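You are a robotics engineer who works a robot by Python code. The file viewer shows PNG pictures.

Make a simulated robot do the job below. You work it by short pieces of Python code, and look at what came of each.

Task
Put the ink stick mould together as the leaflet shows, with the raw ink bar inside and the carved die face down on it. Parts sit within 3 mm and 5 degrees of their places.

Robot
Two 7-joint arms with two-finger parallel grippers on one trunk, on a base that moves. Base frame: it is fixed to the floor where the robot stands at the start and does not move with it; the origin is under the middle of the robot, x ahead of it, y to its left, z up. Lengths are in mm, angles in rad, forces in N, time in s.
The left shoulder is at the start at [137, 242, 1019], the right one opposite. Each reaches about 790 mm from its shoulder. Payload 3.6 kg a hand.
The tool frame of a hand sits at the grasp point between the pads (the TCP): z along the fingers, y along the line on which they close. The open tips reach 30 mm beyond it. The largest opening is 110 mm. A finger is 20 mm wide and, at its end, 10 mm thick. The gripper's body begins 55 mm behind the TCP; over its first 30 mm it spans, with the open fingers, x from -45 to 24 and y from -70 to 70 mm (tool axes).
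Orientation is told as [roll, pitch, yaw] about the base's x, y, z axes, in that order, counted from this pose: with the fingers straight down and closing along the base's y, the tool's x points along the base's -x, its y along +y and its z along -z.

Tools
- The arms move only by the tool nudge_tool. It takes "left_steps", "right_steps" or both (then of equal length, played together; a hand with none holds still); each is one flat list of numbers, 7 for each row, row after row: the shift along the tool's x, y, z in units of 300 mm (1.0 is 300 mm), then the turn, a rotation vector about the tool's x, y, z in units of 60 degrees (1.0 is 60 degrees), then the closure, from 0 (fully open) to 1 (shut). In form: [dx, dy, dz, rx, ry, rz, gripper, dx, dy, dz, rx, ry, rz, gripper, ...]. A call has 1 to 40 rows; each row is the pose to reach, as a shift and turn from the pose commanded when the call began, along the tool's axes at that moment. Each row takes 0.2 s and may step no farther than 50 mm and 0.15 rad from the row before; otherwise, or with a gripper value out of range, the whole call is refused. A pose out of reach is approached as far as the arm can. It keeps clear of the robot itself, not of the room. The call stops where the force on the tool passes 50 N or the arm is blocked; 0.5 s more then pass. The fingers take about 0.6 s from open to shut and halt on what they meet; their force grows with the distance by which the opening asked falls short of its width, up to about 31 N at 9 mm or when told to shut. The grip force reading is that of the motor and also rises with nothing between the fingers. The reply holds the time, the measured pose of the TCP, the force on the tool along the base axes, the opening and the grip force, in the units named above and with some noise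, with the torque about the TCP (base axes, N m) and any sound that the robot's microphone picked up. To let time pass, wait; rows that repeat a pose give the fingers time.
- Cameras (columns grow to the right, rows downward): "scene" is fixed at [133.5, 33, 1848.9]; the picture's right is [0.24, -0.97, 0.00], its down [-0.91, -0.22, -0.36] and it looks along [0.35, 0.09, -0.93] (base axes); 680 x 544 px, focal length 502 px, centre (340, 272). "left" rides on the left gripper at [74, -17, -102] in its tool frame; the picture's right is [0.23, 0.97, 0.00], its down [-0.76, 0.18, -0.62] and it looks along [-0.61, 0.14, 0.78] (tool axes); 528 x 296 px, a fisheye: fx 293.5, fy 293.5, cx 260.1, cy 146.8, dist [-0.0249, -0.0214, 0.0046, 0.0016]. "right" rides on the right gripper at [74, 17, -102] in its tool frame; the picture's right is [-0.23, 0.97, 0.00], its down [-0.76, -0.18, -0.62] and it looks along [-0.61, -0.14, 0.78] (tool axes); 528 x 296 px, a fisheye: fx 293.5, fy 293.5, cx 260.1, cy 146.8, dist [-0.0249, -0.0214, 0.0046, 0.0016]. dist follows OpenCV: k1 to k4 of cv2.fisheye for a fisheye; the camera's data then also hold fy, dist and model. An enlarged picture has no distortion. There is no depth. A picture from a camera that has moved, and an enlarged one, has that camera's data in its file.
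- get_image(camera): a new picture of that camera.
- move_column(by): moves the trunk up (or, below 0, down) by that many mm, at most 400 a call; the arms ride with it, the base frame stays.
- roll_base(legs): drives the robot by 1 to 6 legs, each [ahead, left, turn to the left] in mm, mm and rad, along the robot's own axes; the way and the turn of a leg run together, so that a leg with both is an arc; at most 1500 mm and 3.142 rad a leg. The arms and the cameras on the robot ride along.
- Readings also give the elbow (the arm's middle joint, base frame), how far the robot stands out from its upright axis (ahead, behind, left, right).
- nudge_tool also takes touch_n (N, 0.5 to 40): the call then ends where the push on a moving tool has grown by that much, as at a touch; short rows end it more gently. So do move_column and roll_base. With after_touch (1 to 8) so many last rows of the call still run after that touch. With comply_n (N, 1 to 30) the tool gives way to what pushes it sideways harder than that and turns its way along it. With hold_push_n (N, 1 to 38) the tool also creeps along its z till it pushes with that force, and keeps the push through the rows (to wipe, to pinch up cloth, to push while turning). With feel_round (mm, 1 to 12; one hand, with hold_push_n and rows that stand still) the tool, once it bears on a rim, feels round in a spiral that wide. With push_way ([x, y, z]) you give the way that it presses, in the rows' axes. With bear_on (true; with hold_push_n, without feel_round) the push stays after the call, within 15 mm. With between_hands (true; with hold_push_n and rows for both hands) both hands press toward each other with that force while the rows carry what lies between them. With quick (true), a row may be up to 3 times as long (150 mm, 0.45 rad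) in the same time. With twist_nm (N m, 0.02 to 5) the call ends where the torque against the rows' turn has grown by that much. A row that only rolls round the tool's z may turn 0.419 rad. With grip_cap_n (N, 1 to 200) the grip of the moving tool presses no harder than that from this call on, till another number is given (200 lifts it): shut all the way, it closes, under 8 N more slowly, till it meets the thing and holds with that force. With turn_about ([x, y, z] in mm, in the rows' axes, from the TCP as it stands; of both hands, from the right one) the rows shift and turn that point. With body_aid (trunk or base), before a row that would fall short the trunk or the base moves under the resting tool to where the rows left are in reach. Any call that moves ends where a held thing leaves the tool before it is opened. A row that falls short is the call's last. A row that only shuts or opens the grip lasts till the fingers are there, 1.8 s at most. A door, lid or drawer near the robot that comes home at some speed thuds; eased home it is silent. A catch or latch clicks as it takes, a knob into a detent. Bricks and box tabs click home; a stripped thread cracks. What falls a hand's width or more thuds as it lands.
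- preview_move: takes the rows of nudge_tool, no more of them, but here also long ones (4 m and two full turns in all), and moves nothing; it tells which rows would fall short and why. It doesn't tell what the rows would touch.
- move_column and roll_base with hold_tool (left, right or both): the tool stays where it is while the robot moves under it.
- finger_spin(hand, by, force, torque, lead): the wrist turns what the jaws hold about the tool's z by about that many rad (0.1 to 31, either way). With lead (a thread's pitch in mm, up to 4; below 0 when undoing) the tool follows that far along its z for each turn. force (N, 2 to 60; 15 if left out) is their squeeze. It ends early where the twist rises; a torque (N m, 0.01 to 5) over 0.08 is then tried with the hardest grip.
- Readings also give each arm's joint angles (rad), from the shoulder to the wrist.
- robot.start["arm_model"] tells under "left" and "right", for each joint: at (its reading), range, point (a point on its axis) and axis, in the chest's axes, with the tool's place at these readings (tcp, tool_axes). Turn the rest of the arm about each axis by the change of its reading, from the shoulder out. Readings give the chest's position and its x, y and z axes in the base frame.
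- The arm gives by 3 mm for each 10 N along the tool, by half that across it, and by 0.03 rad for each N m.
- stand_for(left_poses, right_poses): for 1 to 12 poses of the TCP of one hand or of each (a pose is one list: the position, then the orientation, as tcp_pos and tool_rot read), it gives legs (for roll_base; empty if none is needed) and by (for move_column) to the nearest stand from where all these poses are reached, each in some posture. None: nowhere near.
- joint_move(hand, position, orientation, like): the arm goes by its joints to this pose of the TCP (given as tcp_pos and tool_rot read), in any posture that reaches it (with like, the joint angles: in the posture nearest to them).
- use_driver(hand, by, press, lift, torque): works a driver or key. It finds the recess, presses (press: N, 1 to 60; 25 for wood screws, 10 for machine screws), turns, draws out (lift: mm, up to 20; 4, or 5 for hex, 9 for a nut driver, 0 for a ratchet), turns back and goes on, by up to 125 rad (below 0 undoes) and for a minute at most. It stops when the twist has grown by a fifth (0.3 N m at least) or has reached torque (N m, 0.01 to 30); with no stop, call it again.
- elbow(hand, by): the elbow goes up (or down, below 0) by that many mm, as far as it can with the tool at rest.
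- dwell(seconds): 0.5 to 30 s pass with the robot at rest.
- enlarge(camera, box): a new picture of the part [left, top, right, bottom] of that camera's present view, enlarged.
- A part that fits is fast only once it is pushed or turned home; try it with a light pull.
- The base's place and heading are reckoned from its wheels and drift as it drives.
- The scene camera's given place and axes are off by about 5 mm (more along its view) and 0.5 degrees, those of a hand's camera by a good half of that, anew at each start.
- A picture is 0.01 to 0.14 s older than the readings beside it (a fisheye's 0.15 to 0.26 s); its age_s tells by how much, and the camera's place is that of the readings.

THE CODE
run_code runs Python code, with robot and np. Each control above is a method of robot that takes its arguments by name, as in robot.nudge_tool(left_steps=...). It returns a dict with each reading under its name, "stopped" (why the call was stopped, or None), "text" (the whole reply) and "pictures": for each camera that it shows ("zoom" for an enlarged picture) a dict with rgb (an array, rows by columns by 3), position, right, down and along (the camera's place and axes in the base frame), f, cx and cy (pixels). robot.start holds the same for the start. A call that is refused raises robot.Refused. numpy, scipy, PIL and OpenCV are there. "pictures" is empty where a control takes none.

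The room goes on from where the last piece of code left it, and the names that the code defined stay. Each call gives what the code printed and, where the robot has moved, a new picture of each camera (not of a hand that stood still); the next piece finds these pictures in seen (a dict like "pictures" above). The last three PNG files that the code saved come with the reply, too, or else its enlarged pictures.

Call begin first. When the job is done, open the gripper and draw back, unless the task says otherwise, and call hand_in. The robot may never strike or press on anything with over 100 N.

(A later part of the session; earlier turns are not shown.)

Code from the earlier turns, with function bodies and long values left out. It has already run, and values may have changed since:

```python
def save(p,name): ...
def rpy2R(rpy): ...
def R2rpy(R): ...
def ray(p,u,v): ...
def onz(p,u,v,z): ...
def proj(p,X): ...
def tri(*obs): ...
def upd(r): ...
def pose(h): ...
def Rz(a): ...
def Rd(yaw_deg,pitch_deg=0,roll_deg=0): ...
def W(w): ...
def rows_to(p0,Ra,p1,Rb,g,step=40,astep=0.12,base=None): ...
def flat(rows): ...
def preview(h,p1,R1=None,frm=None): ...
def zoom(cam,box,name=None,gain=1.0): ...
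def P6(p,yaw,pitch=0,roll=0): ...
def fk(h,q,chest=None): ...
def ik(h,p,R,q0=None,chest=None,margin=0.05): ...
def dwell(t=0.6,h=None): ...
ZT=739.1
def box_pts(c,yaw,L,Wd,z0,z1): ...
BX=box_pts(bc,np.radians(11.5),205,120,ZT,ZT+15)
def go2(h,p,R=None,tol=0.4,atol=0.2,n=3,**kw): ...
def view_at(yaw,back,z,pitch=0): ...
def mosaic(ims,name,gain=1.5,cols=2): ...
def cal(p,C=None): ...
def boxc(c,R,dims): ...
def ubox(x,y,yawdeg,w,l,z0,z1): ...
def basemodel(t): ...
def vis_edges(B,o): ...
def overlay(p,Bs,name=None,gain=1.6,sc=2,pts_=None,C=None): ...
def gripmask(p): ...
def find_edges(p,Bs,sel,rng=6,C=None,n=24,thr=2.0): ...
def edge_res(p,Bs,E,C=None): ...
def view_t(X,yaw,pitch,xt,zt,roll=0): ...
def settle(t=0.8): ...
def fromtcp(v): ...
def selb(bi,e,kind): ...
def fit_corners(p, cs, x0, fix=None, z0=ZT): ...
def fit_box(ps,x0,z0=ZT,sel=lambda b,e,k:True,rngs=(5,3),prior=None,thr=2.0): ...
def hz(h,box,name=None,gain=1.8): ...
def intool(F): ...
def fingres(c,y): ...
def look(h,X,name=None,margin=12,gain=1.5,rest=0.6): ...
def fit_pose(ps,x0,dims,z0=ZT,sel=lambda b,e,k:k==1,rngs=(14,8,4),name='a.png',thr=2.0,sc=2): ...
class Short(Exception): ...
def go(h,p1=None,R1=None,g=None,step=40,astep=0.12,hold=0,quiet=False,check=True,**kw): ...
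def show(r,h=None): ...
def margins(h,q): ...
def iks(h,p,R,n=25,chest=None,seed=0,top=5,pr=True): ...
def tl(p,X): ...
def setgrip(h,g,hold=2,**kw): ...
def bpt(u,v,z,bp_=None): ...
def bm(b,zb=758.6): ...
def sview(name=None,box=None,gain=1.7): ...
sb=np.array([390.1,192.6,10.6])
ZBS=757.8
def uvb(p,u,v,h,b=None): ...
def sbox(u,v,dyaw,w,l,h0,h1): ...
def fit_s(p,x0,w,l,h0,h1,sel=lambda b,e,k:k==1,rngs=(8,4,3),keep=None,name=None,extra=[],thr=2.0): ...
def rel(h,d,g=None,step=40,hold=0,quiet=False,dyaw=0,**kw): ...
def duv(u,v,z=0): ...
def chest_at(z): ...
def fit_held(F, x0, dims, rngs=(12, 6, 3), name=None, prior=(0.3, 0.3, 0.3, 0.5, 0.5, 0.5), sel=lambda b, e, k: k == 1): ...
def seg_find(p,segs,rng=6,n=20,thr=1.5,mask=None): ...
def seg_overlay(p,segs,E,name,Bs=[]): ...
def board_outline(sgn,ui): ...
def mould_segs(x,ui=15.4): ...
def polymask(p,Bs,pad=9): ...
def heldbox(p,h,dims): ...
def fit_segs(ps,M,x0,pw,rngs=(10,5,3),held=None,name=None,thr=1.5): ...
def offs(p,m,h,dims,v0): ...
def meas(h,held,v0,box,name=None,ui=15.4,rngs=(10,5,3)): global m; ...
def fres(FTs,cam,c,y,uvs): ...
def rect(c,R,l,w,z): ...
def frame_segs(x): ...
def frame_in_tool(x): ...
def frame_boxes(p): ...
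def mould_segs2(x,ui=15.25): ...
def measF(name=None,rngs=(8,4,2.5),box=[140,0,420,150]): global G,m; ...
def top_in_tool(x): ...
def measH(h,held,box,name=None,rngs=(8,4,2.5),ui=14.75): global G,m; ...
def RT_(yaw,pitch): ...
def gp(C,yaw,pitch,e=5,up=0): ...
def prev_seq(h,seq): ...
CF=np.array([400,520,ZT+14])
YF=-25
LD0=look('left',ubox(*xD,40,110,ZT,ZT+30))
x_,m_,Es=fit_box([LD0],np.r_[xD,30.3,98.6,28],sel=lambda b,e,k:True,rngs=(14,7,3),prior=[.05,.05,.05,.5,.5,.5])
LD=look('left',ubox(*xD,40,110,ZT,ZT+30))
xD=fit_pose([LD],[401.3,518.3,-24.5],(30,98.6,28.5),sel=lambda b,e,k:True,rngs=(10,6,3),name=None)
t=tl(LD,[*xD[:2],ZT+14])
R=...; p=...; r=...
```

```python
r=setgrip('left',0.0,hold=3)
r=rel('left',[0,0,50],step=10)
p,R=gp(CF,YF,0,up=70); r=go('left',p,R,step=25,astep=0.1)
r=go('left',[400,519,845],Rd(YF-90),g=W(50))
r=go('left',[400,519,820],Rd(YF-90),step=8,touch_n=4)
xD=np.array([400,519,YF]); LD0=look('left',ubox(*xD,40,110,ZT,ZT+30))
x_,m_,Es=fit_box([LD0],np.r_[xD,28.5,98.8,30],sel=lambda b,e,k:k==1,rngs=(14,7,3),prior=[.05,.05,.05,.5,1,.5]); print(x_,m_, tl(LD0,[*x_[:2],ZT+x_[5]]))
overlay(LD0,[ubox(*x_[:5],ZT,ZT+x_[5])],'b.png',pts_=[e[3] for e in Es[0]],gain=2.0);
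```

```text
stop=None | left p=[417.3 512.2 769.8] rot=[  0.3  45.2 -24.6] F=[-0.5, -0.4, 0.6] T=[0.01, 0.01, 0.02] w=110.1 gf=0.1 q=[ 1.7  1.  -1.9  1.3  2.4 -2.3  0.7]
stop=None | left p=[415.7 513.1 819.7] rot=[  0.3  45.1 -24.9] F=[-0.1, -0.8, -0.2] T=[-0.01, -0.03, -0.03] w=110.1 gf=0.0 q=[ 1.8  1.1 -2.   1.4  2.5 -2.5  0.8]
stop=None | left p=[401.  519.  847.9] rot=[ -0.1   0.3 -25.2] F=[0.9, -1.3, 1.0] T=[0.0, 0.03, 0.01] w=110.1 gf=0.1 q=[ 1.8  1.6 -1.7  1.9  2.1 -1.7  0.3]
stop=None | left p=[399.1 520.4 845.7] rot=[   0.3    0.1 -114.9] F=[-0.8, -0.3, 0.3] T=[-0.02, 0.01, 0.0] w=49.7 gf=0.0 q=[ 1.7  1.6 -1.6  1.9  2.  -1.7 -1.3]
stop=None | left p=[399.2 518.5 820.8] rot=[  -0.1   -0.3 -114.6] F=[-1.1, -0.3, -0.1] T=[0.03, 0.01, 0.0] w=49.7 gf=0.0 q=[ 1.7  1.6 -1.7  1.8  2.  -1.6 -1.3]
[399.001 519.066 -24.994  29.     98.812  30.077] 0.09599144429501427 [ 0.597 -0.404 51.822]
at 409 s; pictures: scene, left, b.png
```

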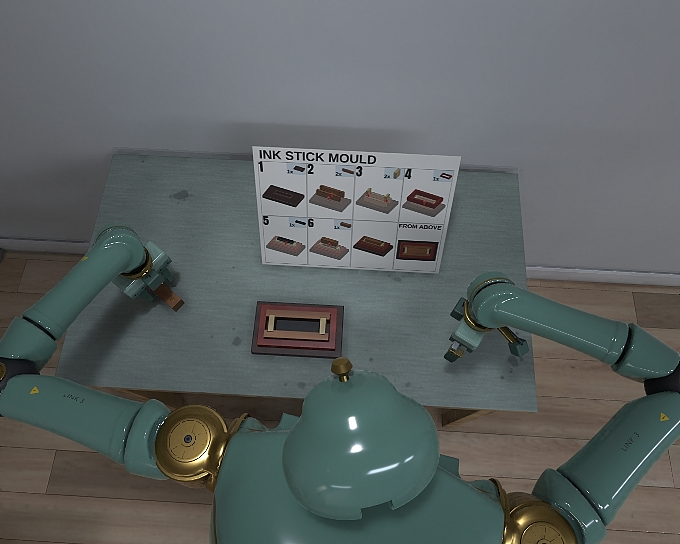

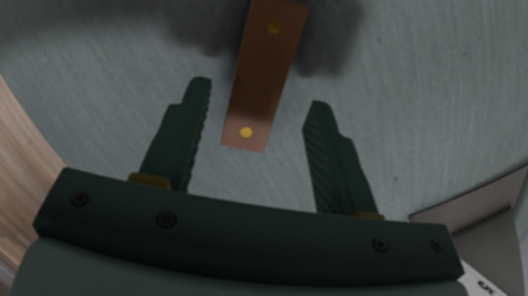

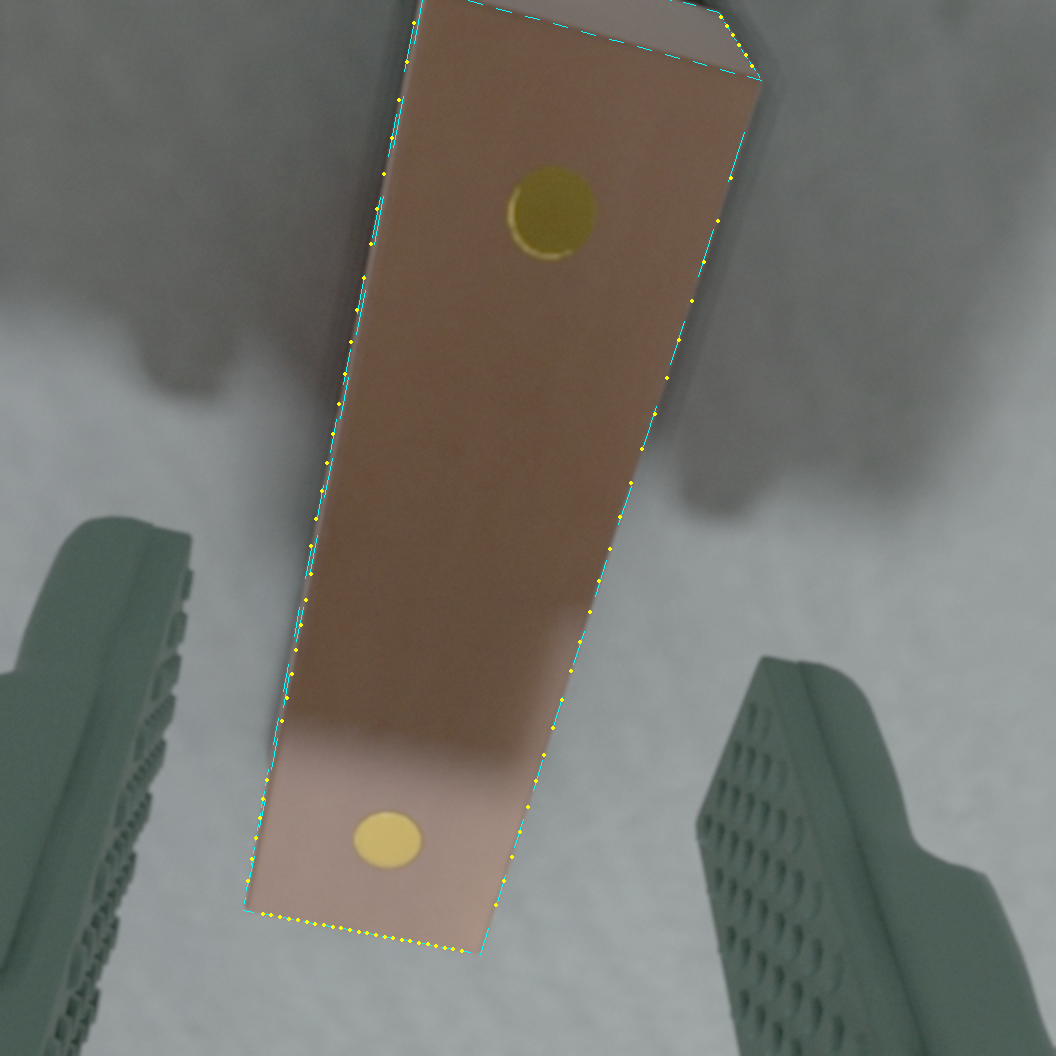

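```python
r=go('left',[399.0,519.0,791.3],Rd(YF-90),step=6,touch_n=4)
LD=look('left',ubox(*xD,40,110,ZT,ZT+30))
x_,m_,Es=fit_box([LD],x_,sel=lambda b,e,k:k==1,rngs=(10,6,3),prior=[.05,.05,.05,3,3,.3]); t=tl(LD,[*x_[:2],ZT+x_[5]]); print(x_,m_,t)
r=rel('left',pose('left')[1]@[t[0],t[1],t[2]-22],hold=1,step=3)
r=setgrip('left',W(36)); r=setgrip('left',1.0,grip_cap_n=25)
r=rel('left',[0,0,10],step=4); r=rel('left',[0,0,70],step=20); settle(0.6)
HD=fromtcp(hz('left',[160,0,390,180],None))
hD=fit_held(HD,[0,0,37,0,0,0],(99,29,30),prior=(0.3,1,0.5,2,2,2),name='a.png')
S3=sview('b.png',gain=2)
def cav(x):
    out=[]
    for u,yw in ((x[0],x[1]),(x[2],x[3])):
        out+=[s_ for s_ in rect(bpt(u,0,ZBS+35.5,sb),Rz(np.radians(sb[2]+yw)),15.8,98,0)[1::2]]
    for v,yw in ((x[4],x[5]),(x[6],x[7])):
        out+=rect(bpt(0,v,ZBS+35.5,sb),Rz(np.radians(sb[2]+yw)),28,11.7,0)[0::2]
    return out
xc=fit_segs([S3],cav,np.array([-23.1,0.1,22.9,0.1,55.8,0,-55.8,0]),0.05,rngs=(5,3),name='c.png')
print('cavity (scene scale) u',xc[0]+7.9,xc[2]-7.9,'v',xc[6]+5.85,xc[4]-5.85)
```

```text
stop=None | left p=[401.5 519.3 789.7] rot=[   0.2   -0.1 -115.1] F=[0.5, 0.0, 1.1] T=[-0.02, 0.03, 0.0] w=49.7 gf=0.1 q=[ 1.6  1.6 -1.7  1.8  1.9 -1.5 -1.3]
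[401.176 519.707 -25.009  28.815  98.609  29.285] 0.22404156564494443 [ 0.385 -0.505 21.713]
stop=None | left p=[401.4 519.3 790.1] rot=[   0.2   -0.1 -115. ] F=[1.4, 0.4, -0.2] T=[0.01, 0.02, -0.01] w=49.7 gf=0.2 q=[ 1.6  1.6 -1.7  1.8  1.9 -1.5 -1.3]
stop=None | left p=[399.2 519.6 790.3] rot=[   0.2   -0.2 -115.1] F=[-0.1, 0.6, -0.5] T=[-0.01, -0.01, -0.01] w=35.7 gf=0.0 q=[ 1.6  1.6 -1.7  1.8  1.9 -1.5 -1.4]
stop=None | left p=[399.7 519.9 790.8] rot=[   0.2   -0.2 -115.1] F=[0.6, -0.2, 0.2] T=[-0.01, 0.03, -0.04] w=28.1 gf=24.3 q=[ 1.6  1.6 -1.7  1.8  1.9 -1.5 -1.4]
stop=None | left p=[400.3 519.  801.6] rot=[   0.2   -0.2 -115.1] F=[-0.1, 0.8, -0.4] T=[0.02, -0.01, 0.01] w=28.1 gf=22.8 q=[ 1.6  1.6 -1.7  1.8  1.9 -1.5 -1.3]
stop=None | left p=[401.7 518.8 871.2] rot=[   0.2   -0.2 -115.1] F=[0.1, -0.1, -0.6] T=[0.02, 0.0, 0.03] w=28.1 gf=23.4 q=[ 1.7  1.6 -1.5  1.9  2.1 -1.8 -1.2]
held [-0.31  0.08 37.06 -0.13  0.35 -0.25] med 0.07 122
segs [-23.17   0.14  22.87   0.18  55.81   0.43 -55.84   0.4 ] med 0.26 144
cavity (scene scale) u -15.271775137359468 14.972444086746249 v -49.987257441301495 49.961277403432454
at 417 s; pictures: scene, left, a.png, b.png, c.png
```

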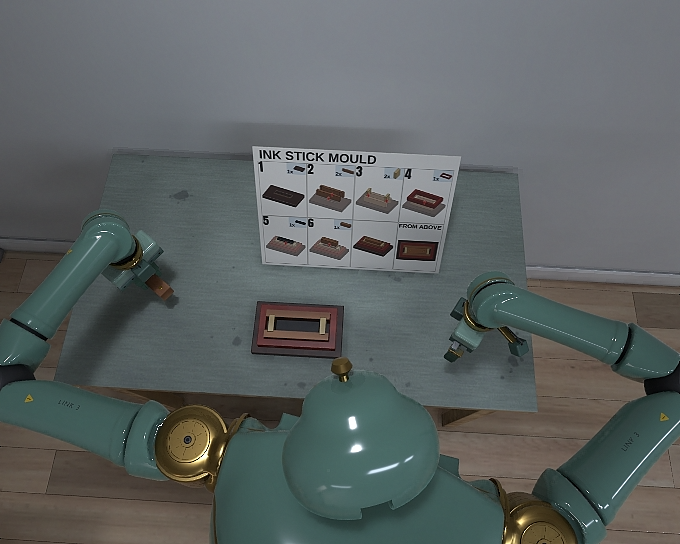

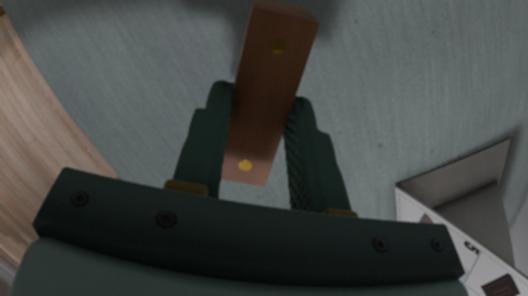

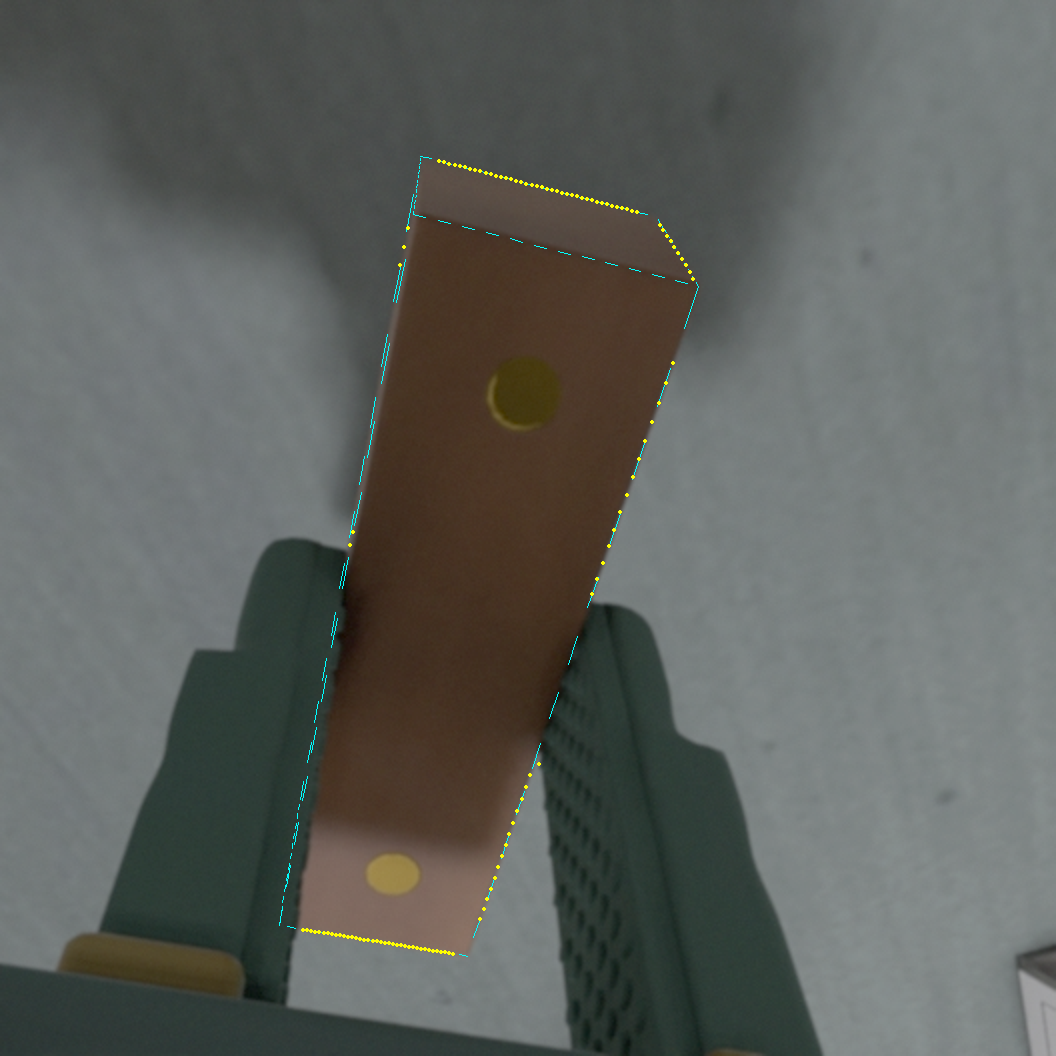

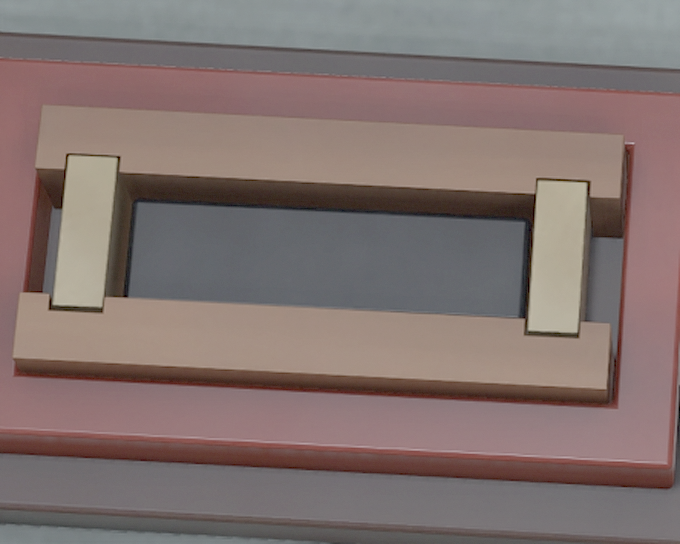

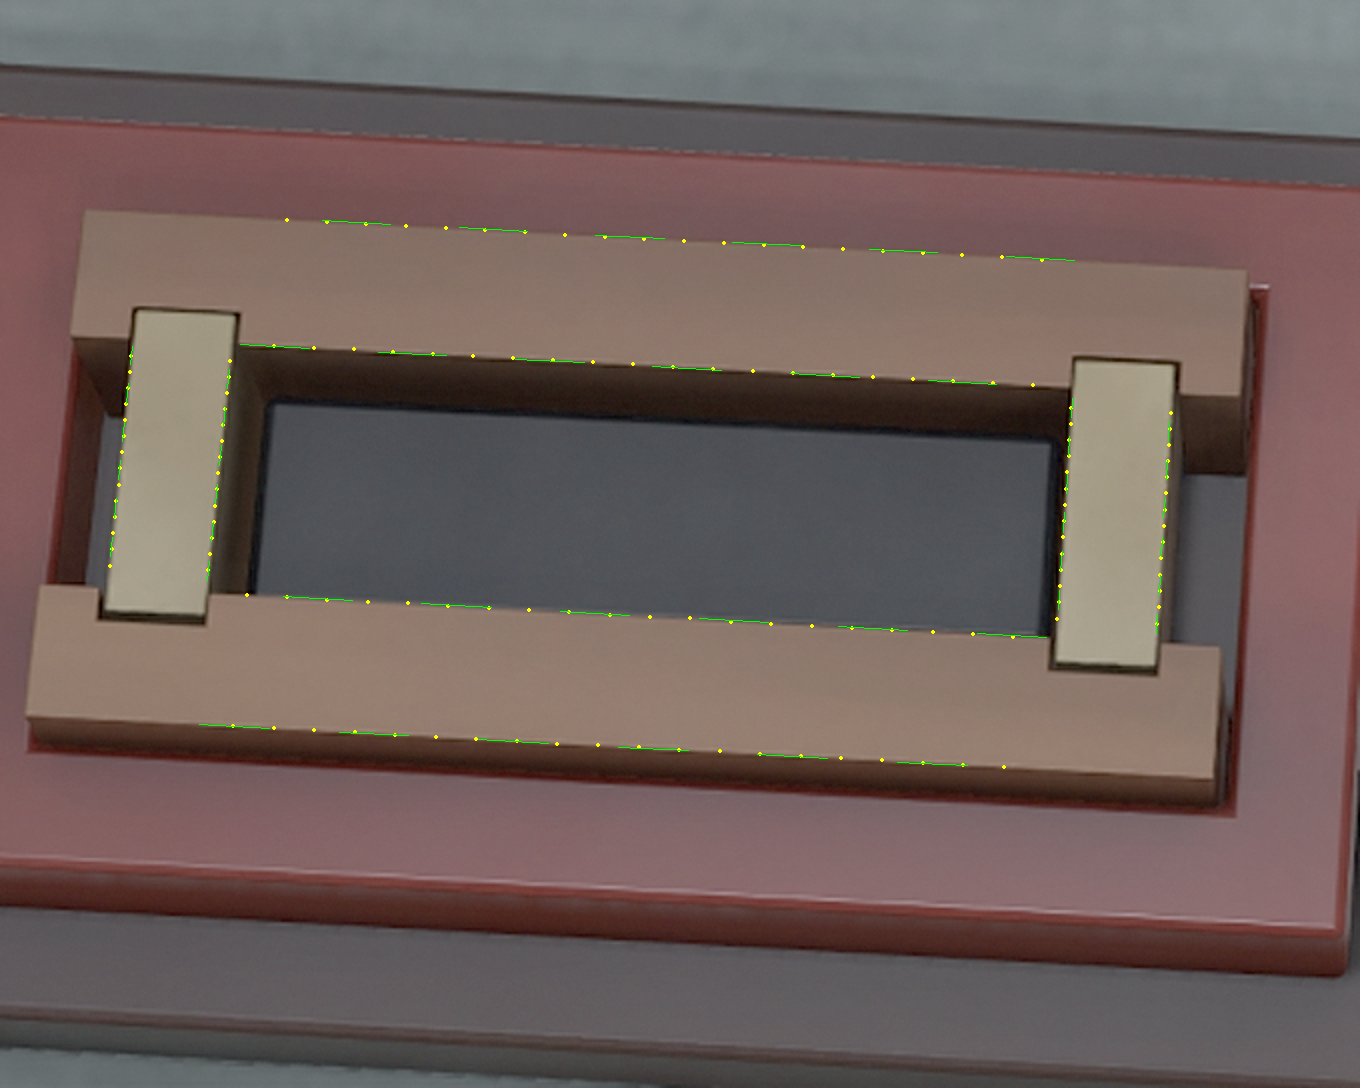

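```python
r=upd(robot.move_column(by=70,hold_tool='both')); show(r,'left')
r=go('left',[400,390,885],Rd(-90),step=25,astep=0.08)
r=go('left',bpt(1.0,-0.5,880),Rd(10.9-90),step=25,astep=0.08)
r=go('left',bpt(1.0,-0.5,857),Rd(10.9-90),step=6,touch_n=3)
heldD=(hD,(99,29,30)); LB2=[140,0,410,160]
m=np.array([393.3,193.2,11.0,794.2])
o,a=measH('left',heldD,LB2,'a.png',rngs=(12,8,4,2.5),ui=15.25)
```

```text
stop=None | left p=[401.2 520.  871. ] rot=[   0.2   -0.2 -115.1] F=[0.0, 0.4, -0.2] T=[0.0, 0.01, 0.01] w=28.1 gf=23.6 q=[ 1.6  1.5 -1.7  1.7  2.  -1.5 -1.3]
stop=None | left p=[399.1 389.  884.5] rot=[  0.    0.1 -89.7] F=[-0.1, -0.1, 0.1] T=[-0.01, -0.01, -0.01] w=28.1 gf=23.3 q=[ 1.6  1.4 -1.7  2.1  1.9 -1.6 -0.4]
stop=None | left p=[391.  194.  879.5] rot=[  0.1   0.1 -79.4] F=[-0.2, 0.1, 0.7] T=[0.01, -0.01, -0.03] w=28.1 gf=23.7 q=[ 1.7  0.9 -1.8  2.2  1.9 -1.7  0.5]
stop=None | left p=[395.7 194.3 857.2] rot=[  0.1   0.1 -79.4] F=[0.6, 0.4, -0.7] T=[0.01, 0.0, -0.01] w=28.1 gf=24.4 q=[ 1.6  0.9 -1.8  2.2  1.8 -1.6  0.4]
m [394.02 193.35  10.86 795.26] med 0.41 78 | bottom [ 2.05 -0.01  9.78] yaw 0.03 h corners [ 9.3 10.1 10.2  9.4]
at 425 s; pictures: scene, left, a.png
```

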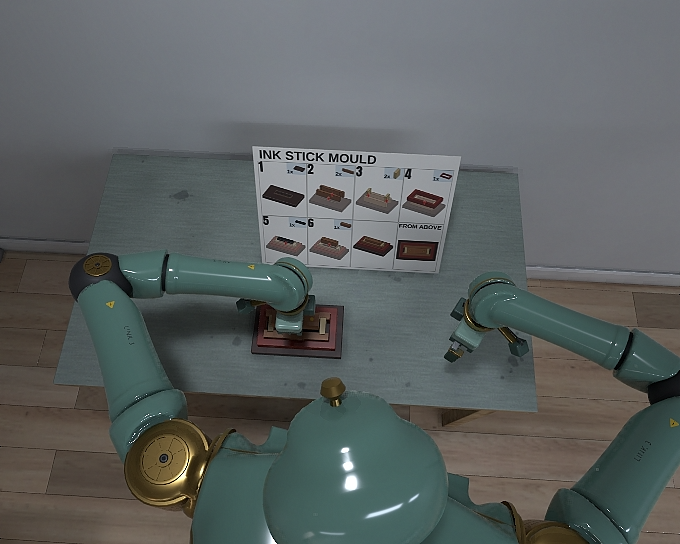

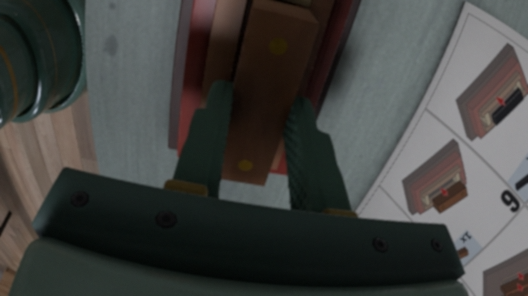

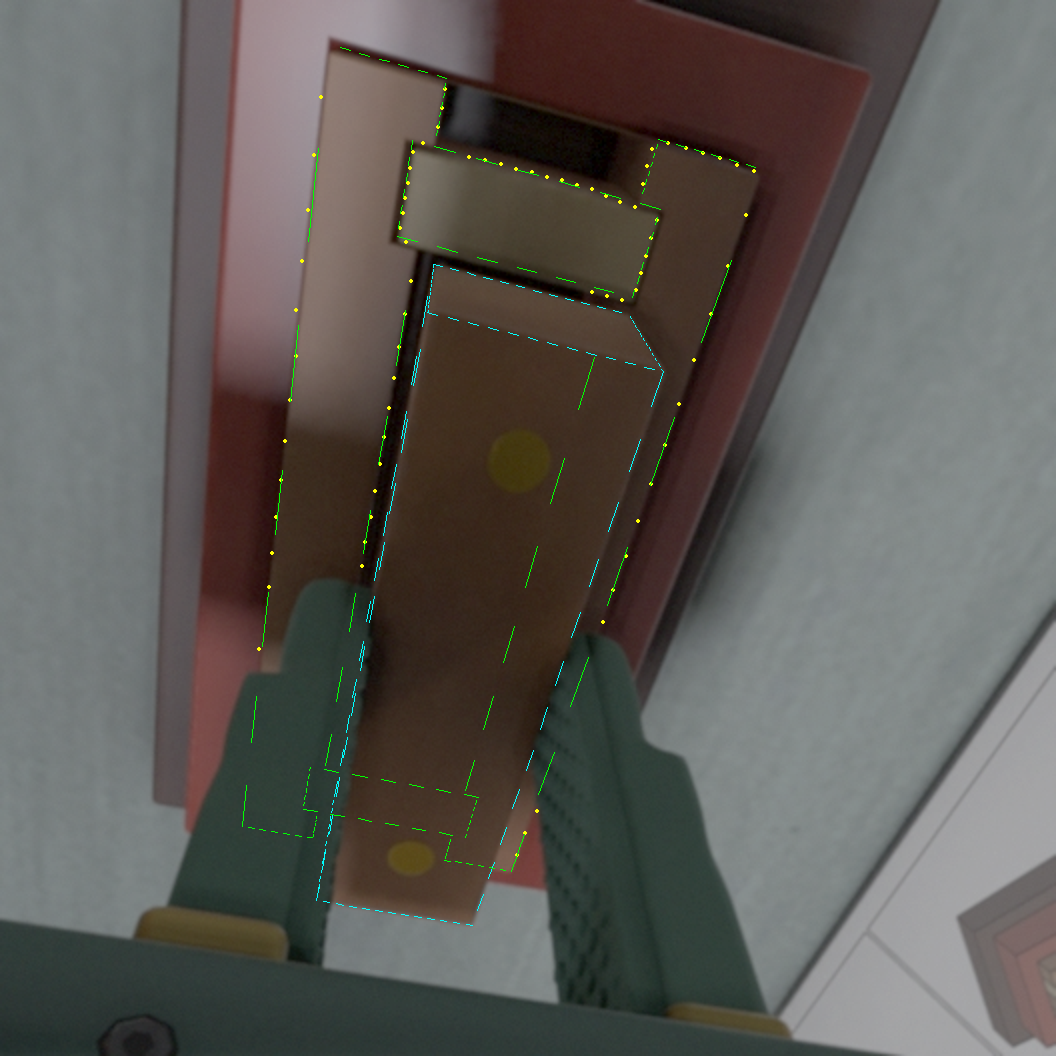

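```python
for hh in (6,3.5,1.5):
    r=rel('left',duv(-0.9*o[0],-0.9*(o[1]+0.3),min(0,hh-o[2])),step=1.0,hold=1,touch_n=2.5,dyaw=-0.6*a if abs(a)>0.25 else 0)
    o,a=measH('left',heldD,LB2,'a.png',ui=15.25)
    if r['stopped']: break
Gz=fromtcp(hz('left',[235,0,335,30],'b.png',gain=2.4))
S3=sview('c.png')
```

```text
stop=None | left p=[393.2 194.2 852.7] rot=[  0.1   0.1 -79.4] F=[0.3, 0.0, -0.6] T=[0.01, 0.0, 0.01] w=28.1 gf=23.8 q=[ 1.6  0.9 -1.8  2.2  1.8 -1.6  0.4]
m [392.78 193.78  10.81 794.75] med 0.43 81 | bottom [0.69 0.12 5.98] yaw 0.08 h corners [5.5 6.3 6.4 5.6]
stop=None | left p=[391.7 192.7 850. ] rot=[  0.1   0.1 -79.4] F=[-0.1, 0.8, -1.0] T=[0.01, 0.02, 0.0] w=28.1 gf=23.5 q=[ 1.6  0.9 -1.8  2.2  1.8 -1.6  0.5]
m [392.21 193.21  10.81 794.31] med 0.77 78 | bottom [-0.38 -0.52  3.72] yaw 0.08 h corners [3.3 4.1 4.2 3.4]
stop=None | left p=[391.8 191.9 849.3] rot=[  0.1   0.1 -79.4] F=[-0.7, 1.0, -0.8] T=[-0.02, -0.01, -0.02] w=28.1 gf=23.1 q=[ 1.6  0.9 -1.8  2.2  1.8 -1.6  0.4]
m [392.05 192.1   10.85 795.56] med 0.64 90 | bottom [ 0.04 -0.28  1.58] yaw 0.04 h corners [1.1 1.9 2.  1.2]
at 430 s; pictures: scene, left, a.png, b.png, c.png
```

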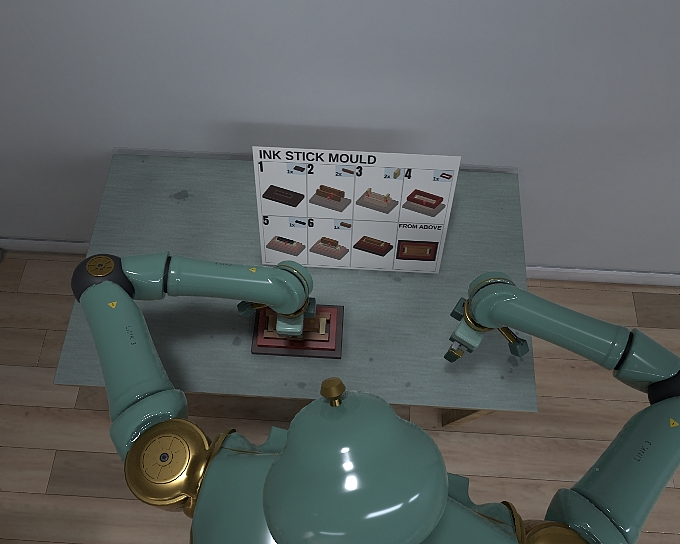

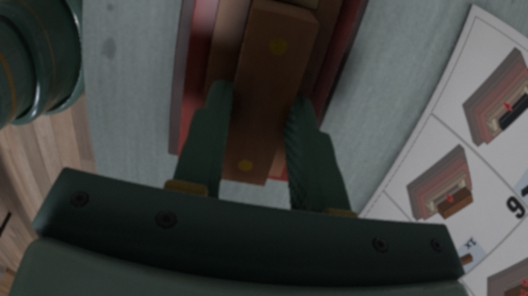

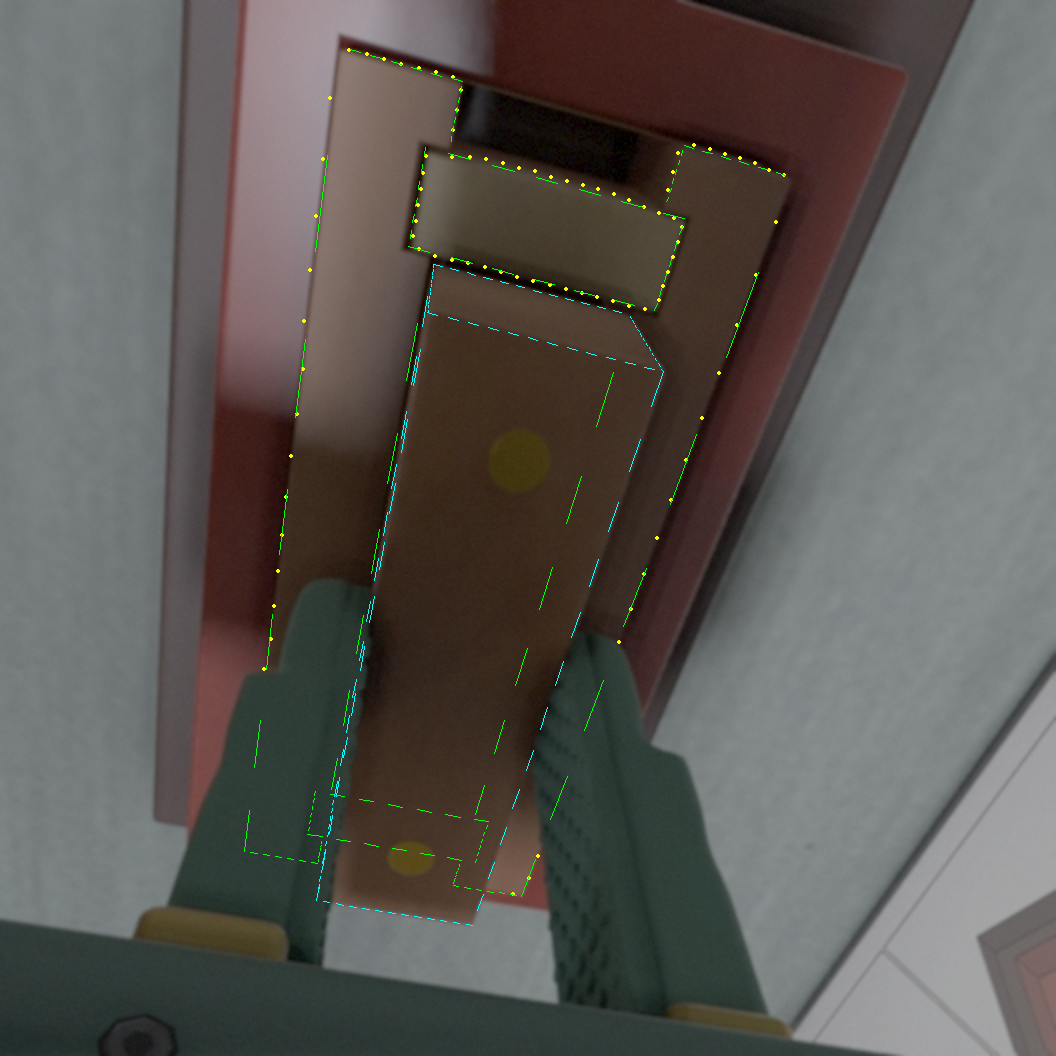

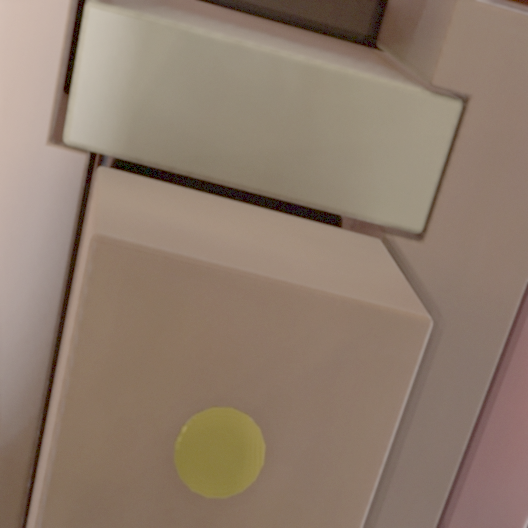

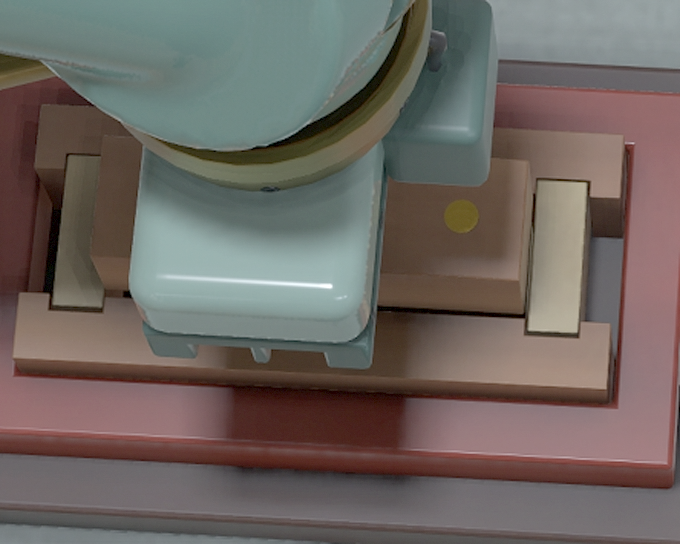

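```python
r=rel('left',duv(0,0.1,-5),step=0.7,touch_n=3)
o,a=measH('left',heldD,LB2,'a.png',ui=15.25)
if not r['stopped'] and o[2]<-1.5:
    r=rel('left',duv(-0.7*o[0],-0.7*(o[1]+0.2),-9),step=1,touch_n=3)
    o,a=measH('left',heldD,LB2,'a.png',ui=15.25)
    if not r['stopped']:
        r=rel('left',duv(-0.7*o[0],-0.7*(o[1]+0.2),-10),step=0.6,touch_n=3); dwell(0.6,'left')
        o,a=measH('left',heldD,LB2,'a.png',ui=15.25)
```

```text
stop=None | left p=[394.5 193.3 843.5] rot=[  0.2   0.1 -79.3] F=[0.4, -0.6, -0.7] T=[0.0, 0.01, 0.01] w=28.1 gf=23.6 q=[ 1.6  0.9 -1.8  2.2  1.7 -1.6  0.4]
m [394.09 193.71  10.8  794.61] med 0.41 70 | bottom [ 0.6  -0.59 -3.17] yaw 0.09 h corners [-3.7 -2.8 -2.7 -3.5]
stop=None | left p=[392.  194.2 835.7] rot=[  0.2   0.1 -79.4] F=[0.8, -0.6, -0.9] T=[0.01, 0.01, -0.03] w=28.1 gf=23.4 q=[ 1.6  0.9 -1.8  2.1  1.7 -1.6  0.4]
m [392.25 194.62  10.45 795.39] med 0.55 68 | bottom [ -0.15  -0.47 -11.75] yaw 0.45 h corners [-12.2 -11.4 -11.3 -12.1]
stop=stopped in row 10 (left hand): the force on the tool changed by as much as was asked; the  | left p=[391.8 192.5 830.5] rot=[  0.2   0.1 -79.3] F=[0.7, -0.4, 1.1] T=[-0.06, -0.01, 0.02] w=28.1 gf=23.6 q=[ 1.5  0.8 -1.8  2.1  1.7 -1.6  0.4]
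stop=None | left p=[391.8 192.5 830.5] rot=[  0.2   0.1 -79.3] F=[-0.1, 1.0, 1.6] T=[-0.04, -0.01, -0.03] w=28.1 gf=23.6 q=[ 1.5  0.8 -1.8  2.1  1.7 -1.6  0.4]
m [391.39 194.3   10.93 795.99] med 0.35 73 | bottom [  0.29  -2.05 -17.56] yaw -0.04 h corners [-18.  -17.3 -17.2 -17.8]
at 439 s; pictures: scene, left, a.png
```

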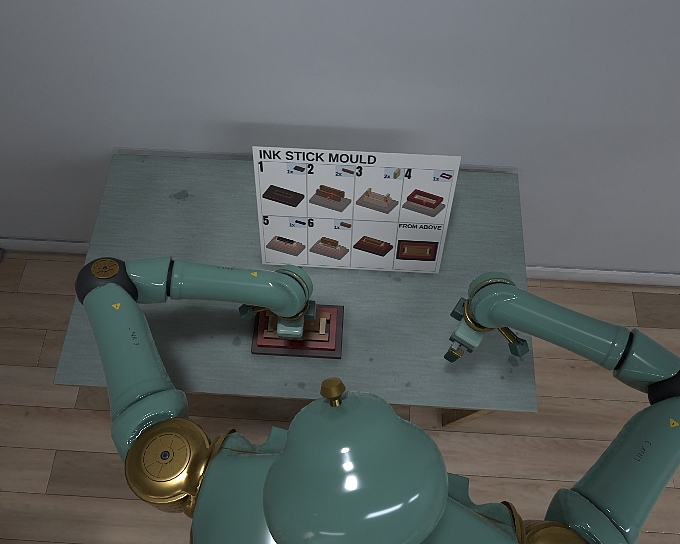

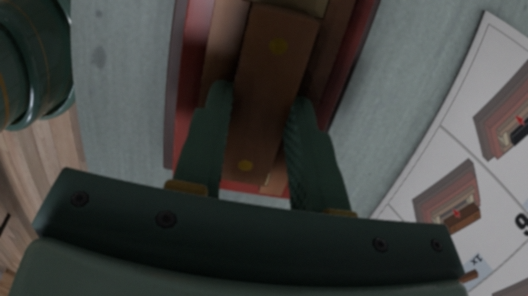

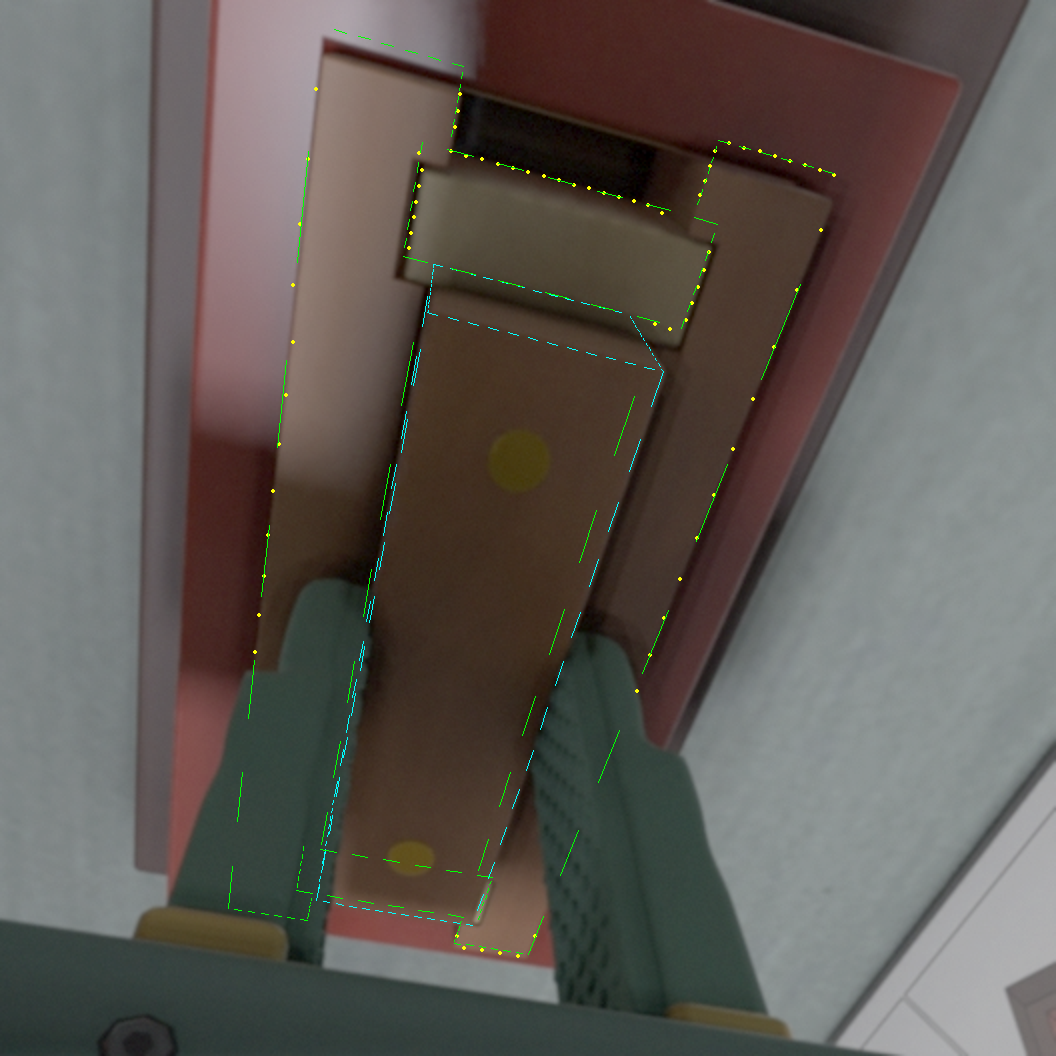

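```python
r=rel('left',[0,0,-2.0],step=0.5,hold=3); dwell(0.6,'left')
r=rel('left',[0,0,1.6],step=0.8,hold=2)
r=setgrip('left',W(42),hold=3)
r=rel('left',[0,0,30],step=8); r=setgrip('left',0.0,hold=2); settle(0.6)
G1=fromtcp(hz('left',[130,0,410,170],'a.png',gain=2))
r=go('left',[400,330,880],Rz(np.radians(-79))@Rd(0,-25),step=25,astep=0.1); settle(0.6)
G2=look('left',BX,'b.png',gain=2,rest=0)
```

```text
stop=None | left p=[391.6 192.2 830.4] rot=[  0.2   0.  -79.4] F=[-0.6, 0.5, 3.4] T=[-0.04, 0.01, 0.02] w=28.1 gf=23.3 q=[ 1.5  0.8 -1.8  2.1  1.7 -1.6  0.4]
stop=None | left p=[391.7 192.2 830.4] rot=[  0.2   0.  -79.4] F=[-1.0, 0.2, 3.5] T=[-0.03, -0.04, -0.02] w=28.1 gf=23.5 q=[ 1.5  0.8 -1.8  2.1  1.7 -1.6  0.4]
stop=None | left p=[392.4 193.8 831.3] rot=[  0.1   0.  -79.4] F=[-1.4, 0.8, 1.0] T=[-0.07, -0.02, 0.0] w=28.1 gf=23.7 q=[ 1.5  0.8 -1.8  2.1  1.7 -1.6  0.4]
stop=None | left p=[392.9 193.8 830.9] rot=[  0.1   0.  -79.4] F=[0.5, -0.2, 0.5] T=[0.01, -0.02, -0.01] w=42.2 gf=0.0 q=[ 1.5  0.8 -1.8  2.1  1.7 -1.6  0.4]
stop=None | left p=[392.6 192.3 859.5] rot=[  0.1   0.  -79.4] F=[0.7, -0.7, -0.2] T=[-0.02, -0.02, 0.01] w=42.2 gf=0.0 q=[ 1.6  0.9 -1.8  2.2  1.8 -1.6  0.5]
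stop=None | left p=[392.9 193.1 860.8] rot=[  0.1   0.  -79.4] F=[0.8, -0.3, 0.2] T=[0.01, 0.02, 0.01] w=109.6 gf=0.0 q=[ 1.6  0.9 -1.8  2.2  1.8 -1.6  0.5]
stop=None | left p=[400.4 330.4 878. ] rot=[ -0.3 -25.3 -78.6] F=[-0.6, -0.3, 0.0] T=[0.02, 0.02, 0.0] w=109.6 gf=0.1 q=[ 1.4  1.5 -1.6  2.1  2.1 -1.2 -0.6]
at 449 s; pictures: scene, left, a.png, b.png
```

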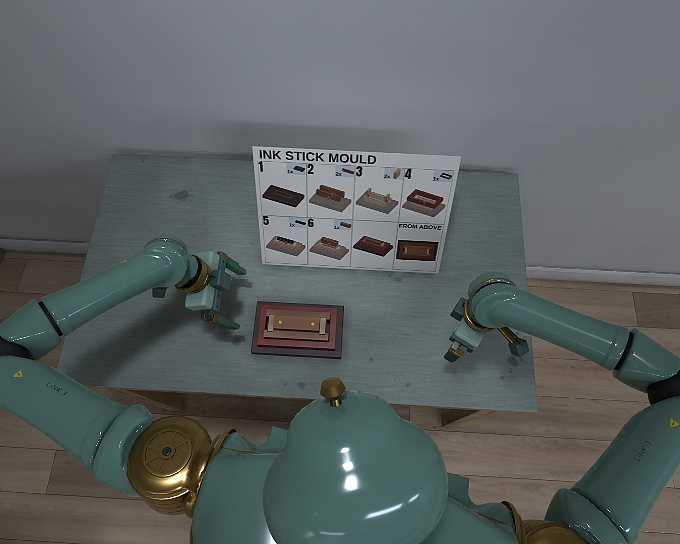

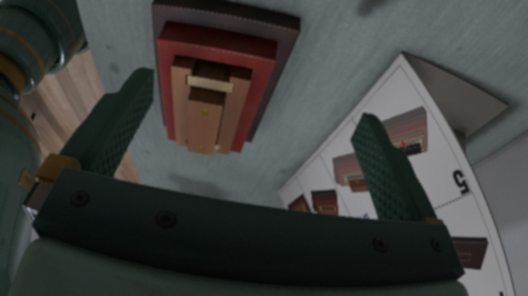

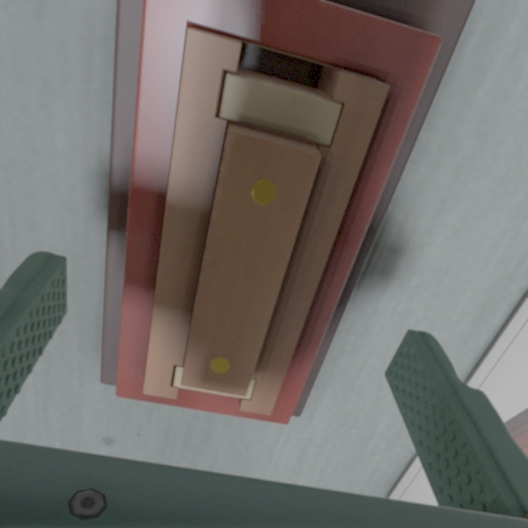

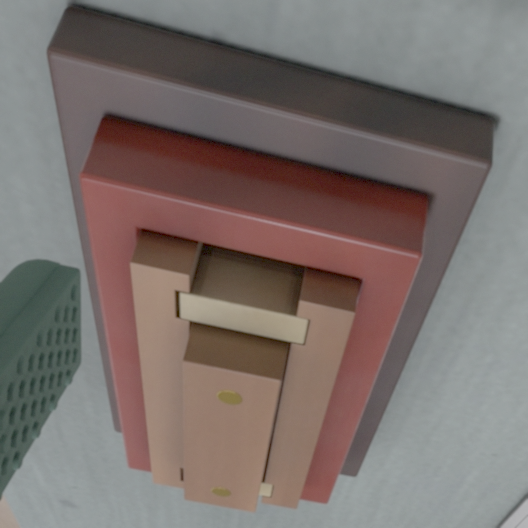

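```python
S4=sview('c.png',box=[250,292,345,368],gain=1.8); S5=sview()
kp=None
xa=fit_s(S5,[-23,0,0],15.7,138.8,24,35.5,sel=lambda b,e,k:e in[(4,5),(6,7),(7,4)],rngs=(4,3)); xb=fit_s(S5,[23,0,0],15.7,138.8,24,35.5,sel=lambda b,e,k:e in[(4,5),(6,7),(5,6)],rngs=(4,3))
xd=fit_s(S5,[0,0,0],28.5,98,35.5,47.6,sel=lambda b,e,k:e[0]>=4,rngs=(6,3),thr=0.8)
xfr=fit_s(S4,[0.3,0,0],92,169.3,0,23.5,rngs=(5,3))
xs2,m_,Es=fit_box([S4],[390.15,192.3,10.7,118.4,198.3,18.7],rngs=(3,2),prior=[.01,.01,.01,.01,.01,15],sel=lambda b,e,k:k==1); print('base',xs2)
p,R=view_t([393,194,795],-25,-38,-35,115); print(p)
try:
    r=go('left',p,R,step=20,astep=0.08,touch_n=5); G3=look('left',BX,'a.png',gain=1.8)
except Short as e: print(e)
```

```text
scene fit u,v,yaw [-23.37   0.05   0.04] med 0.09 76
scene fit u,v,yaw [22.89 -0.14  0.1 ] med 0.08 76
scene fit u,v,yaw [-0.05  0.32 -0.21] med 0.63 200
scene fit u,v,yaw [-0.24 -0.94  0.14] med 0.48 215
base [390.03  192.63   10.581 118.504 198.218  18.706]
[303.836 235.578 864.073]
left hand would fall short: row 9, 10, 11, 12, 13 (row 9: joint 4 at its end (1 is at the shoulder); short by 10.0 mm and 0.07 rad; the last pose is in reach with the trunk moved by 100.0 mm; with body_aid the robot looks for a place from which the rows are in reach)
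at 449 s; pictures: scene, c.png
```

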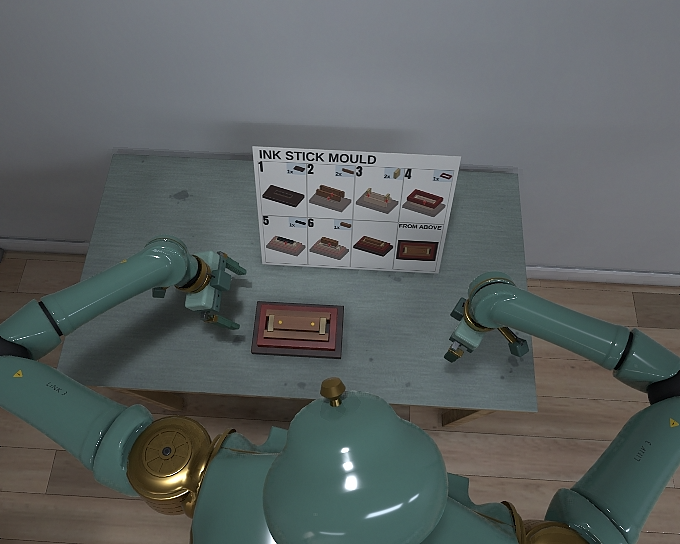

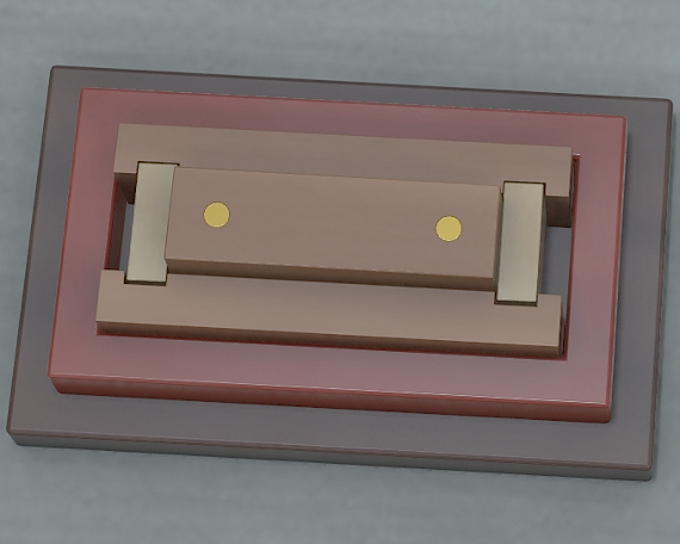

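```python
p,R=view_t([393,194,790],-55,-42,-25,150); print(p)
r=go('left',p,R,step=20,astep=0.08,touch_n=5); G3=look('left',box_pts([393,194],np.radians(10.8),200,120,ZT,ZT+68),'a.png',gain=1.8,margin=6)
```

```text
[324.774 291.437 884.743]
stop=None | left p=[324.1 291.2 885.7] rot=[ -0.2 -42.1 -54.9] F=[0.4, -0.2, -0.2] T=[0.02, -0.03, 0.03] w=109.6 gf=0.0 q=[ 1.3  1.8 -1.8  2.4  1.6 -0.5 -0.3]
at 453 s; pictures: scene, left, a.png
```

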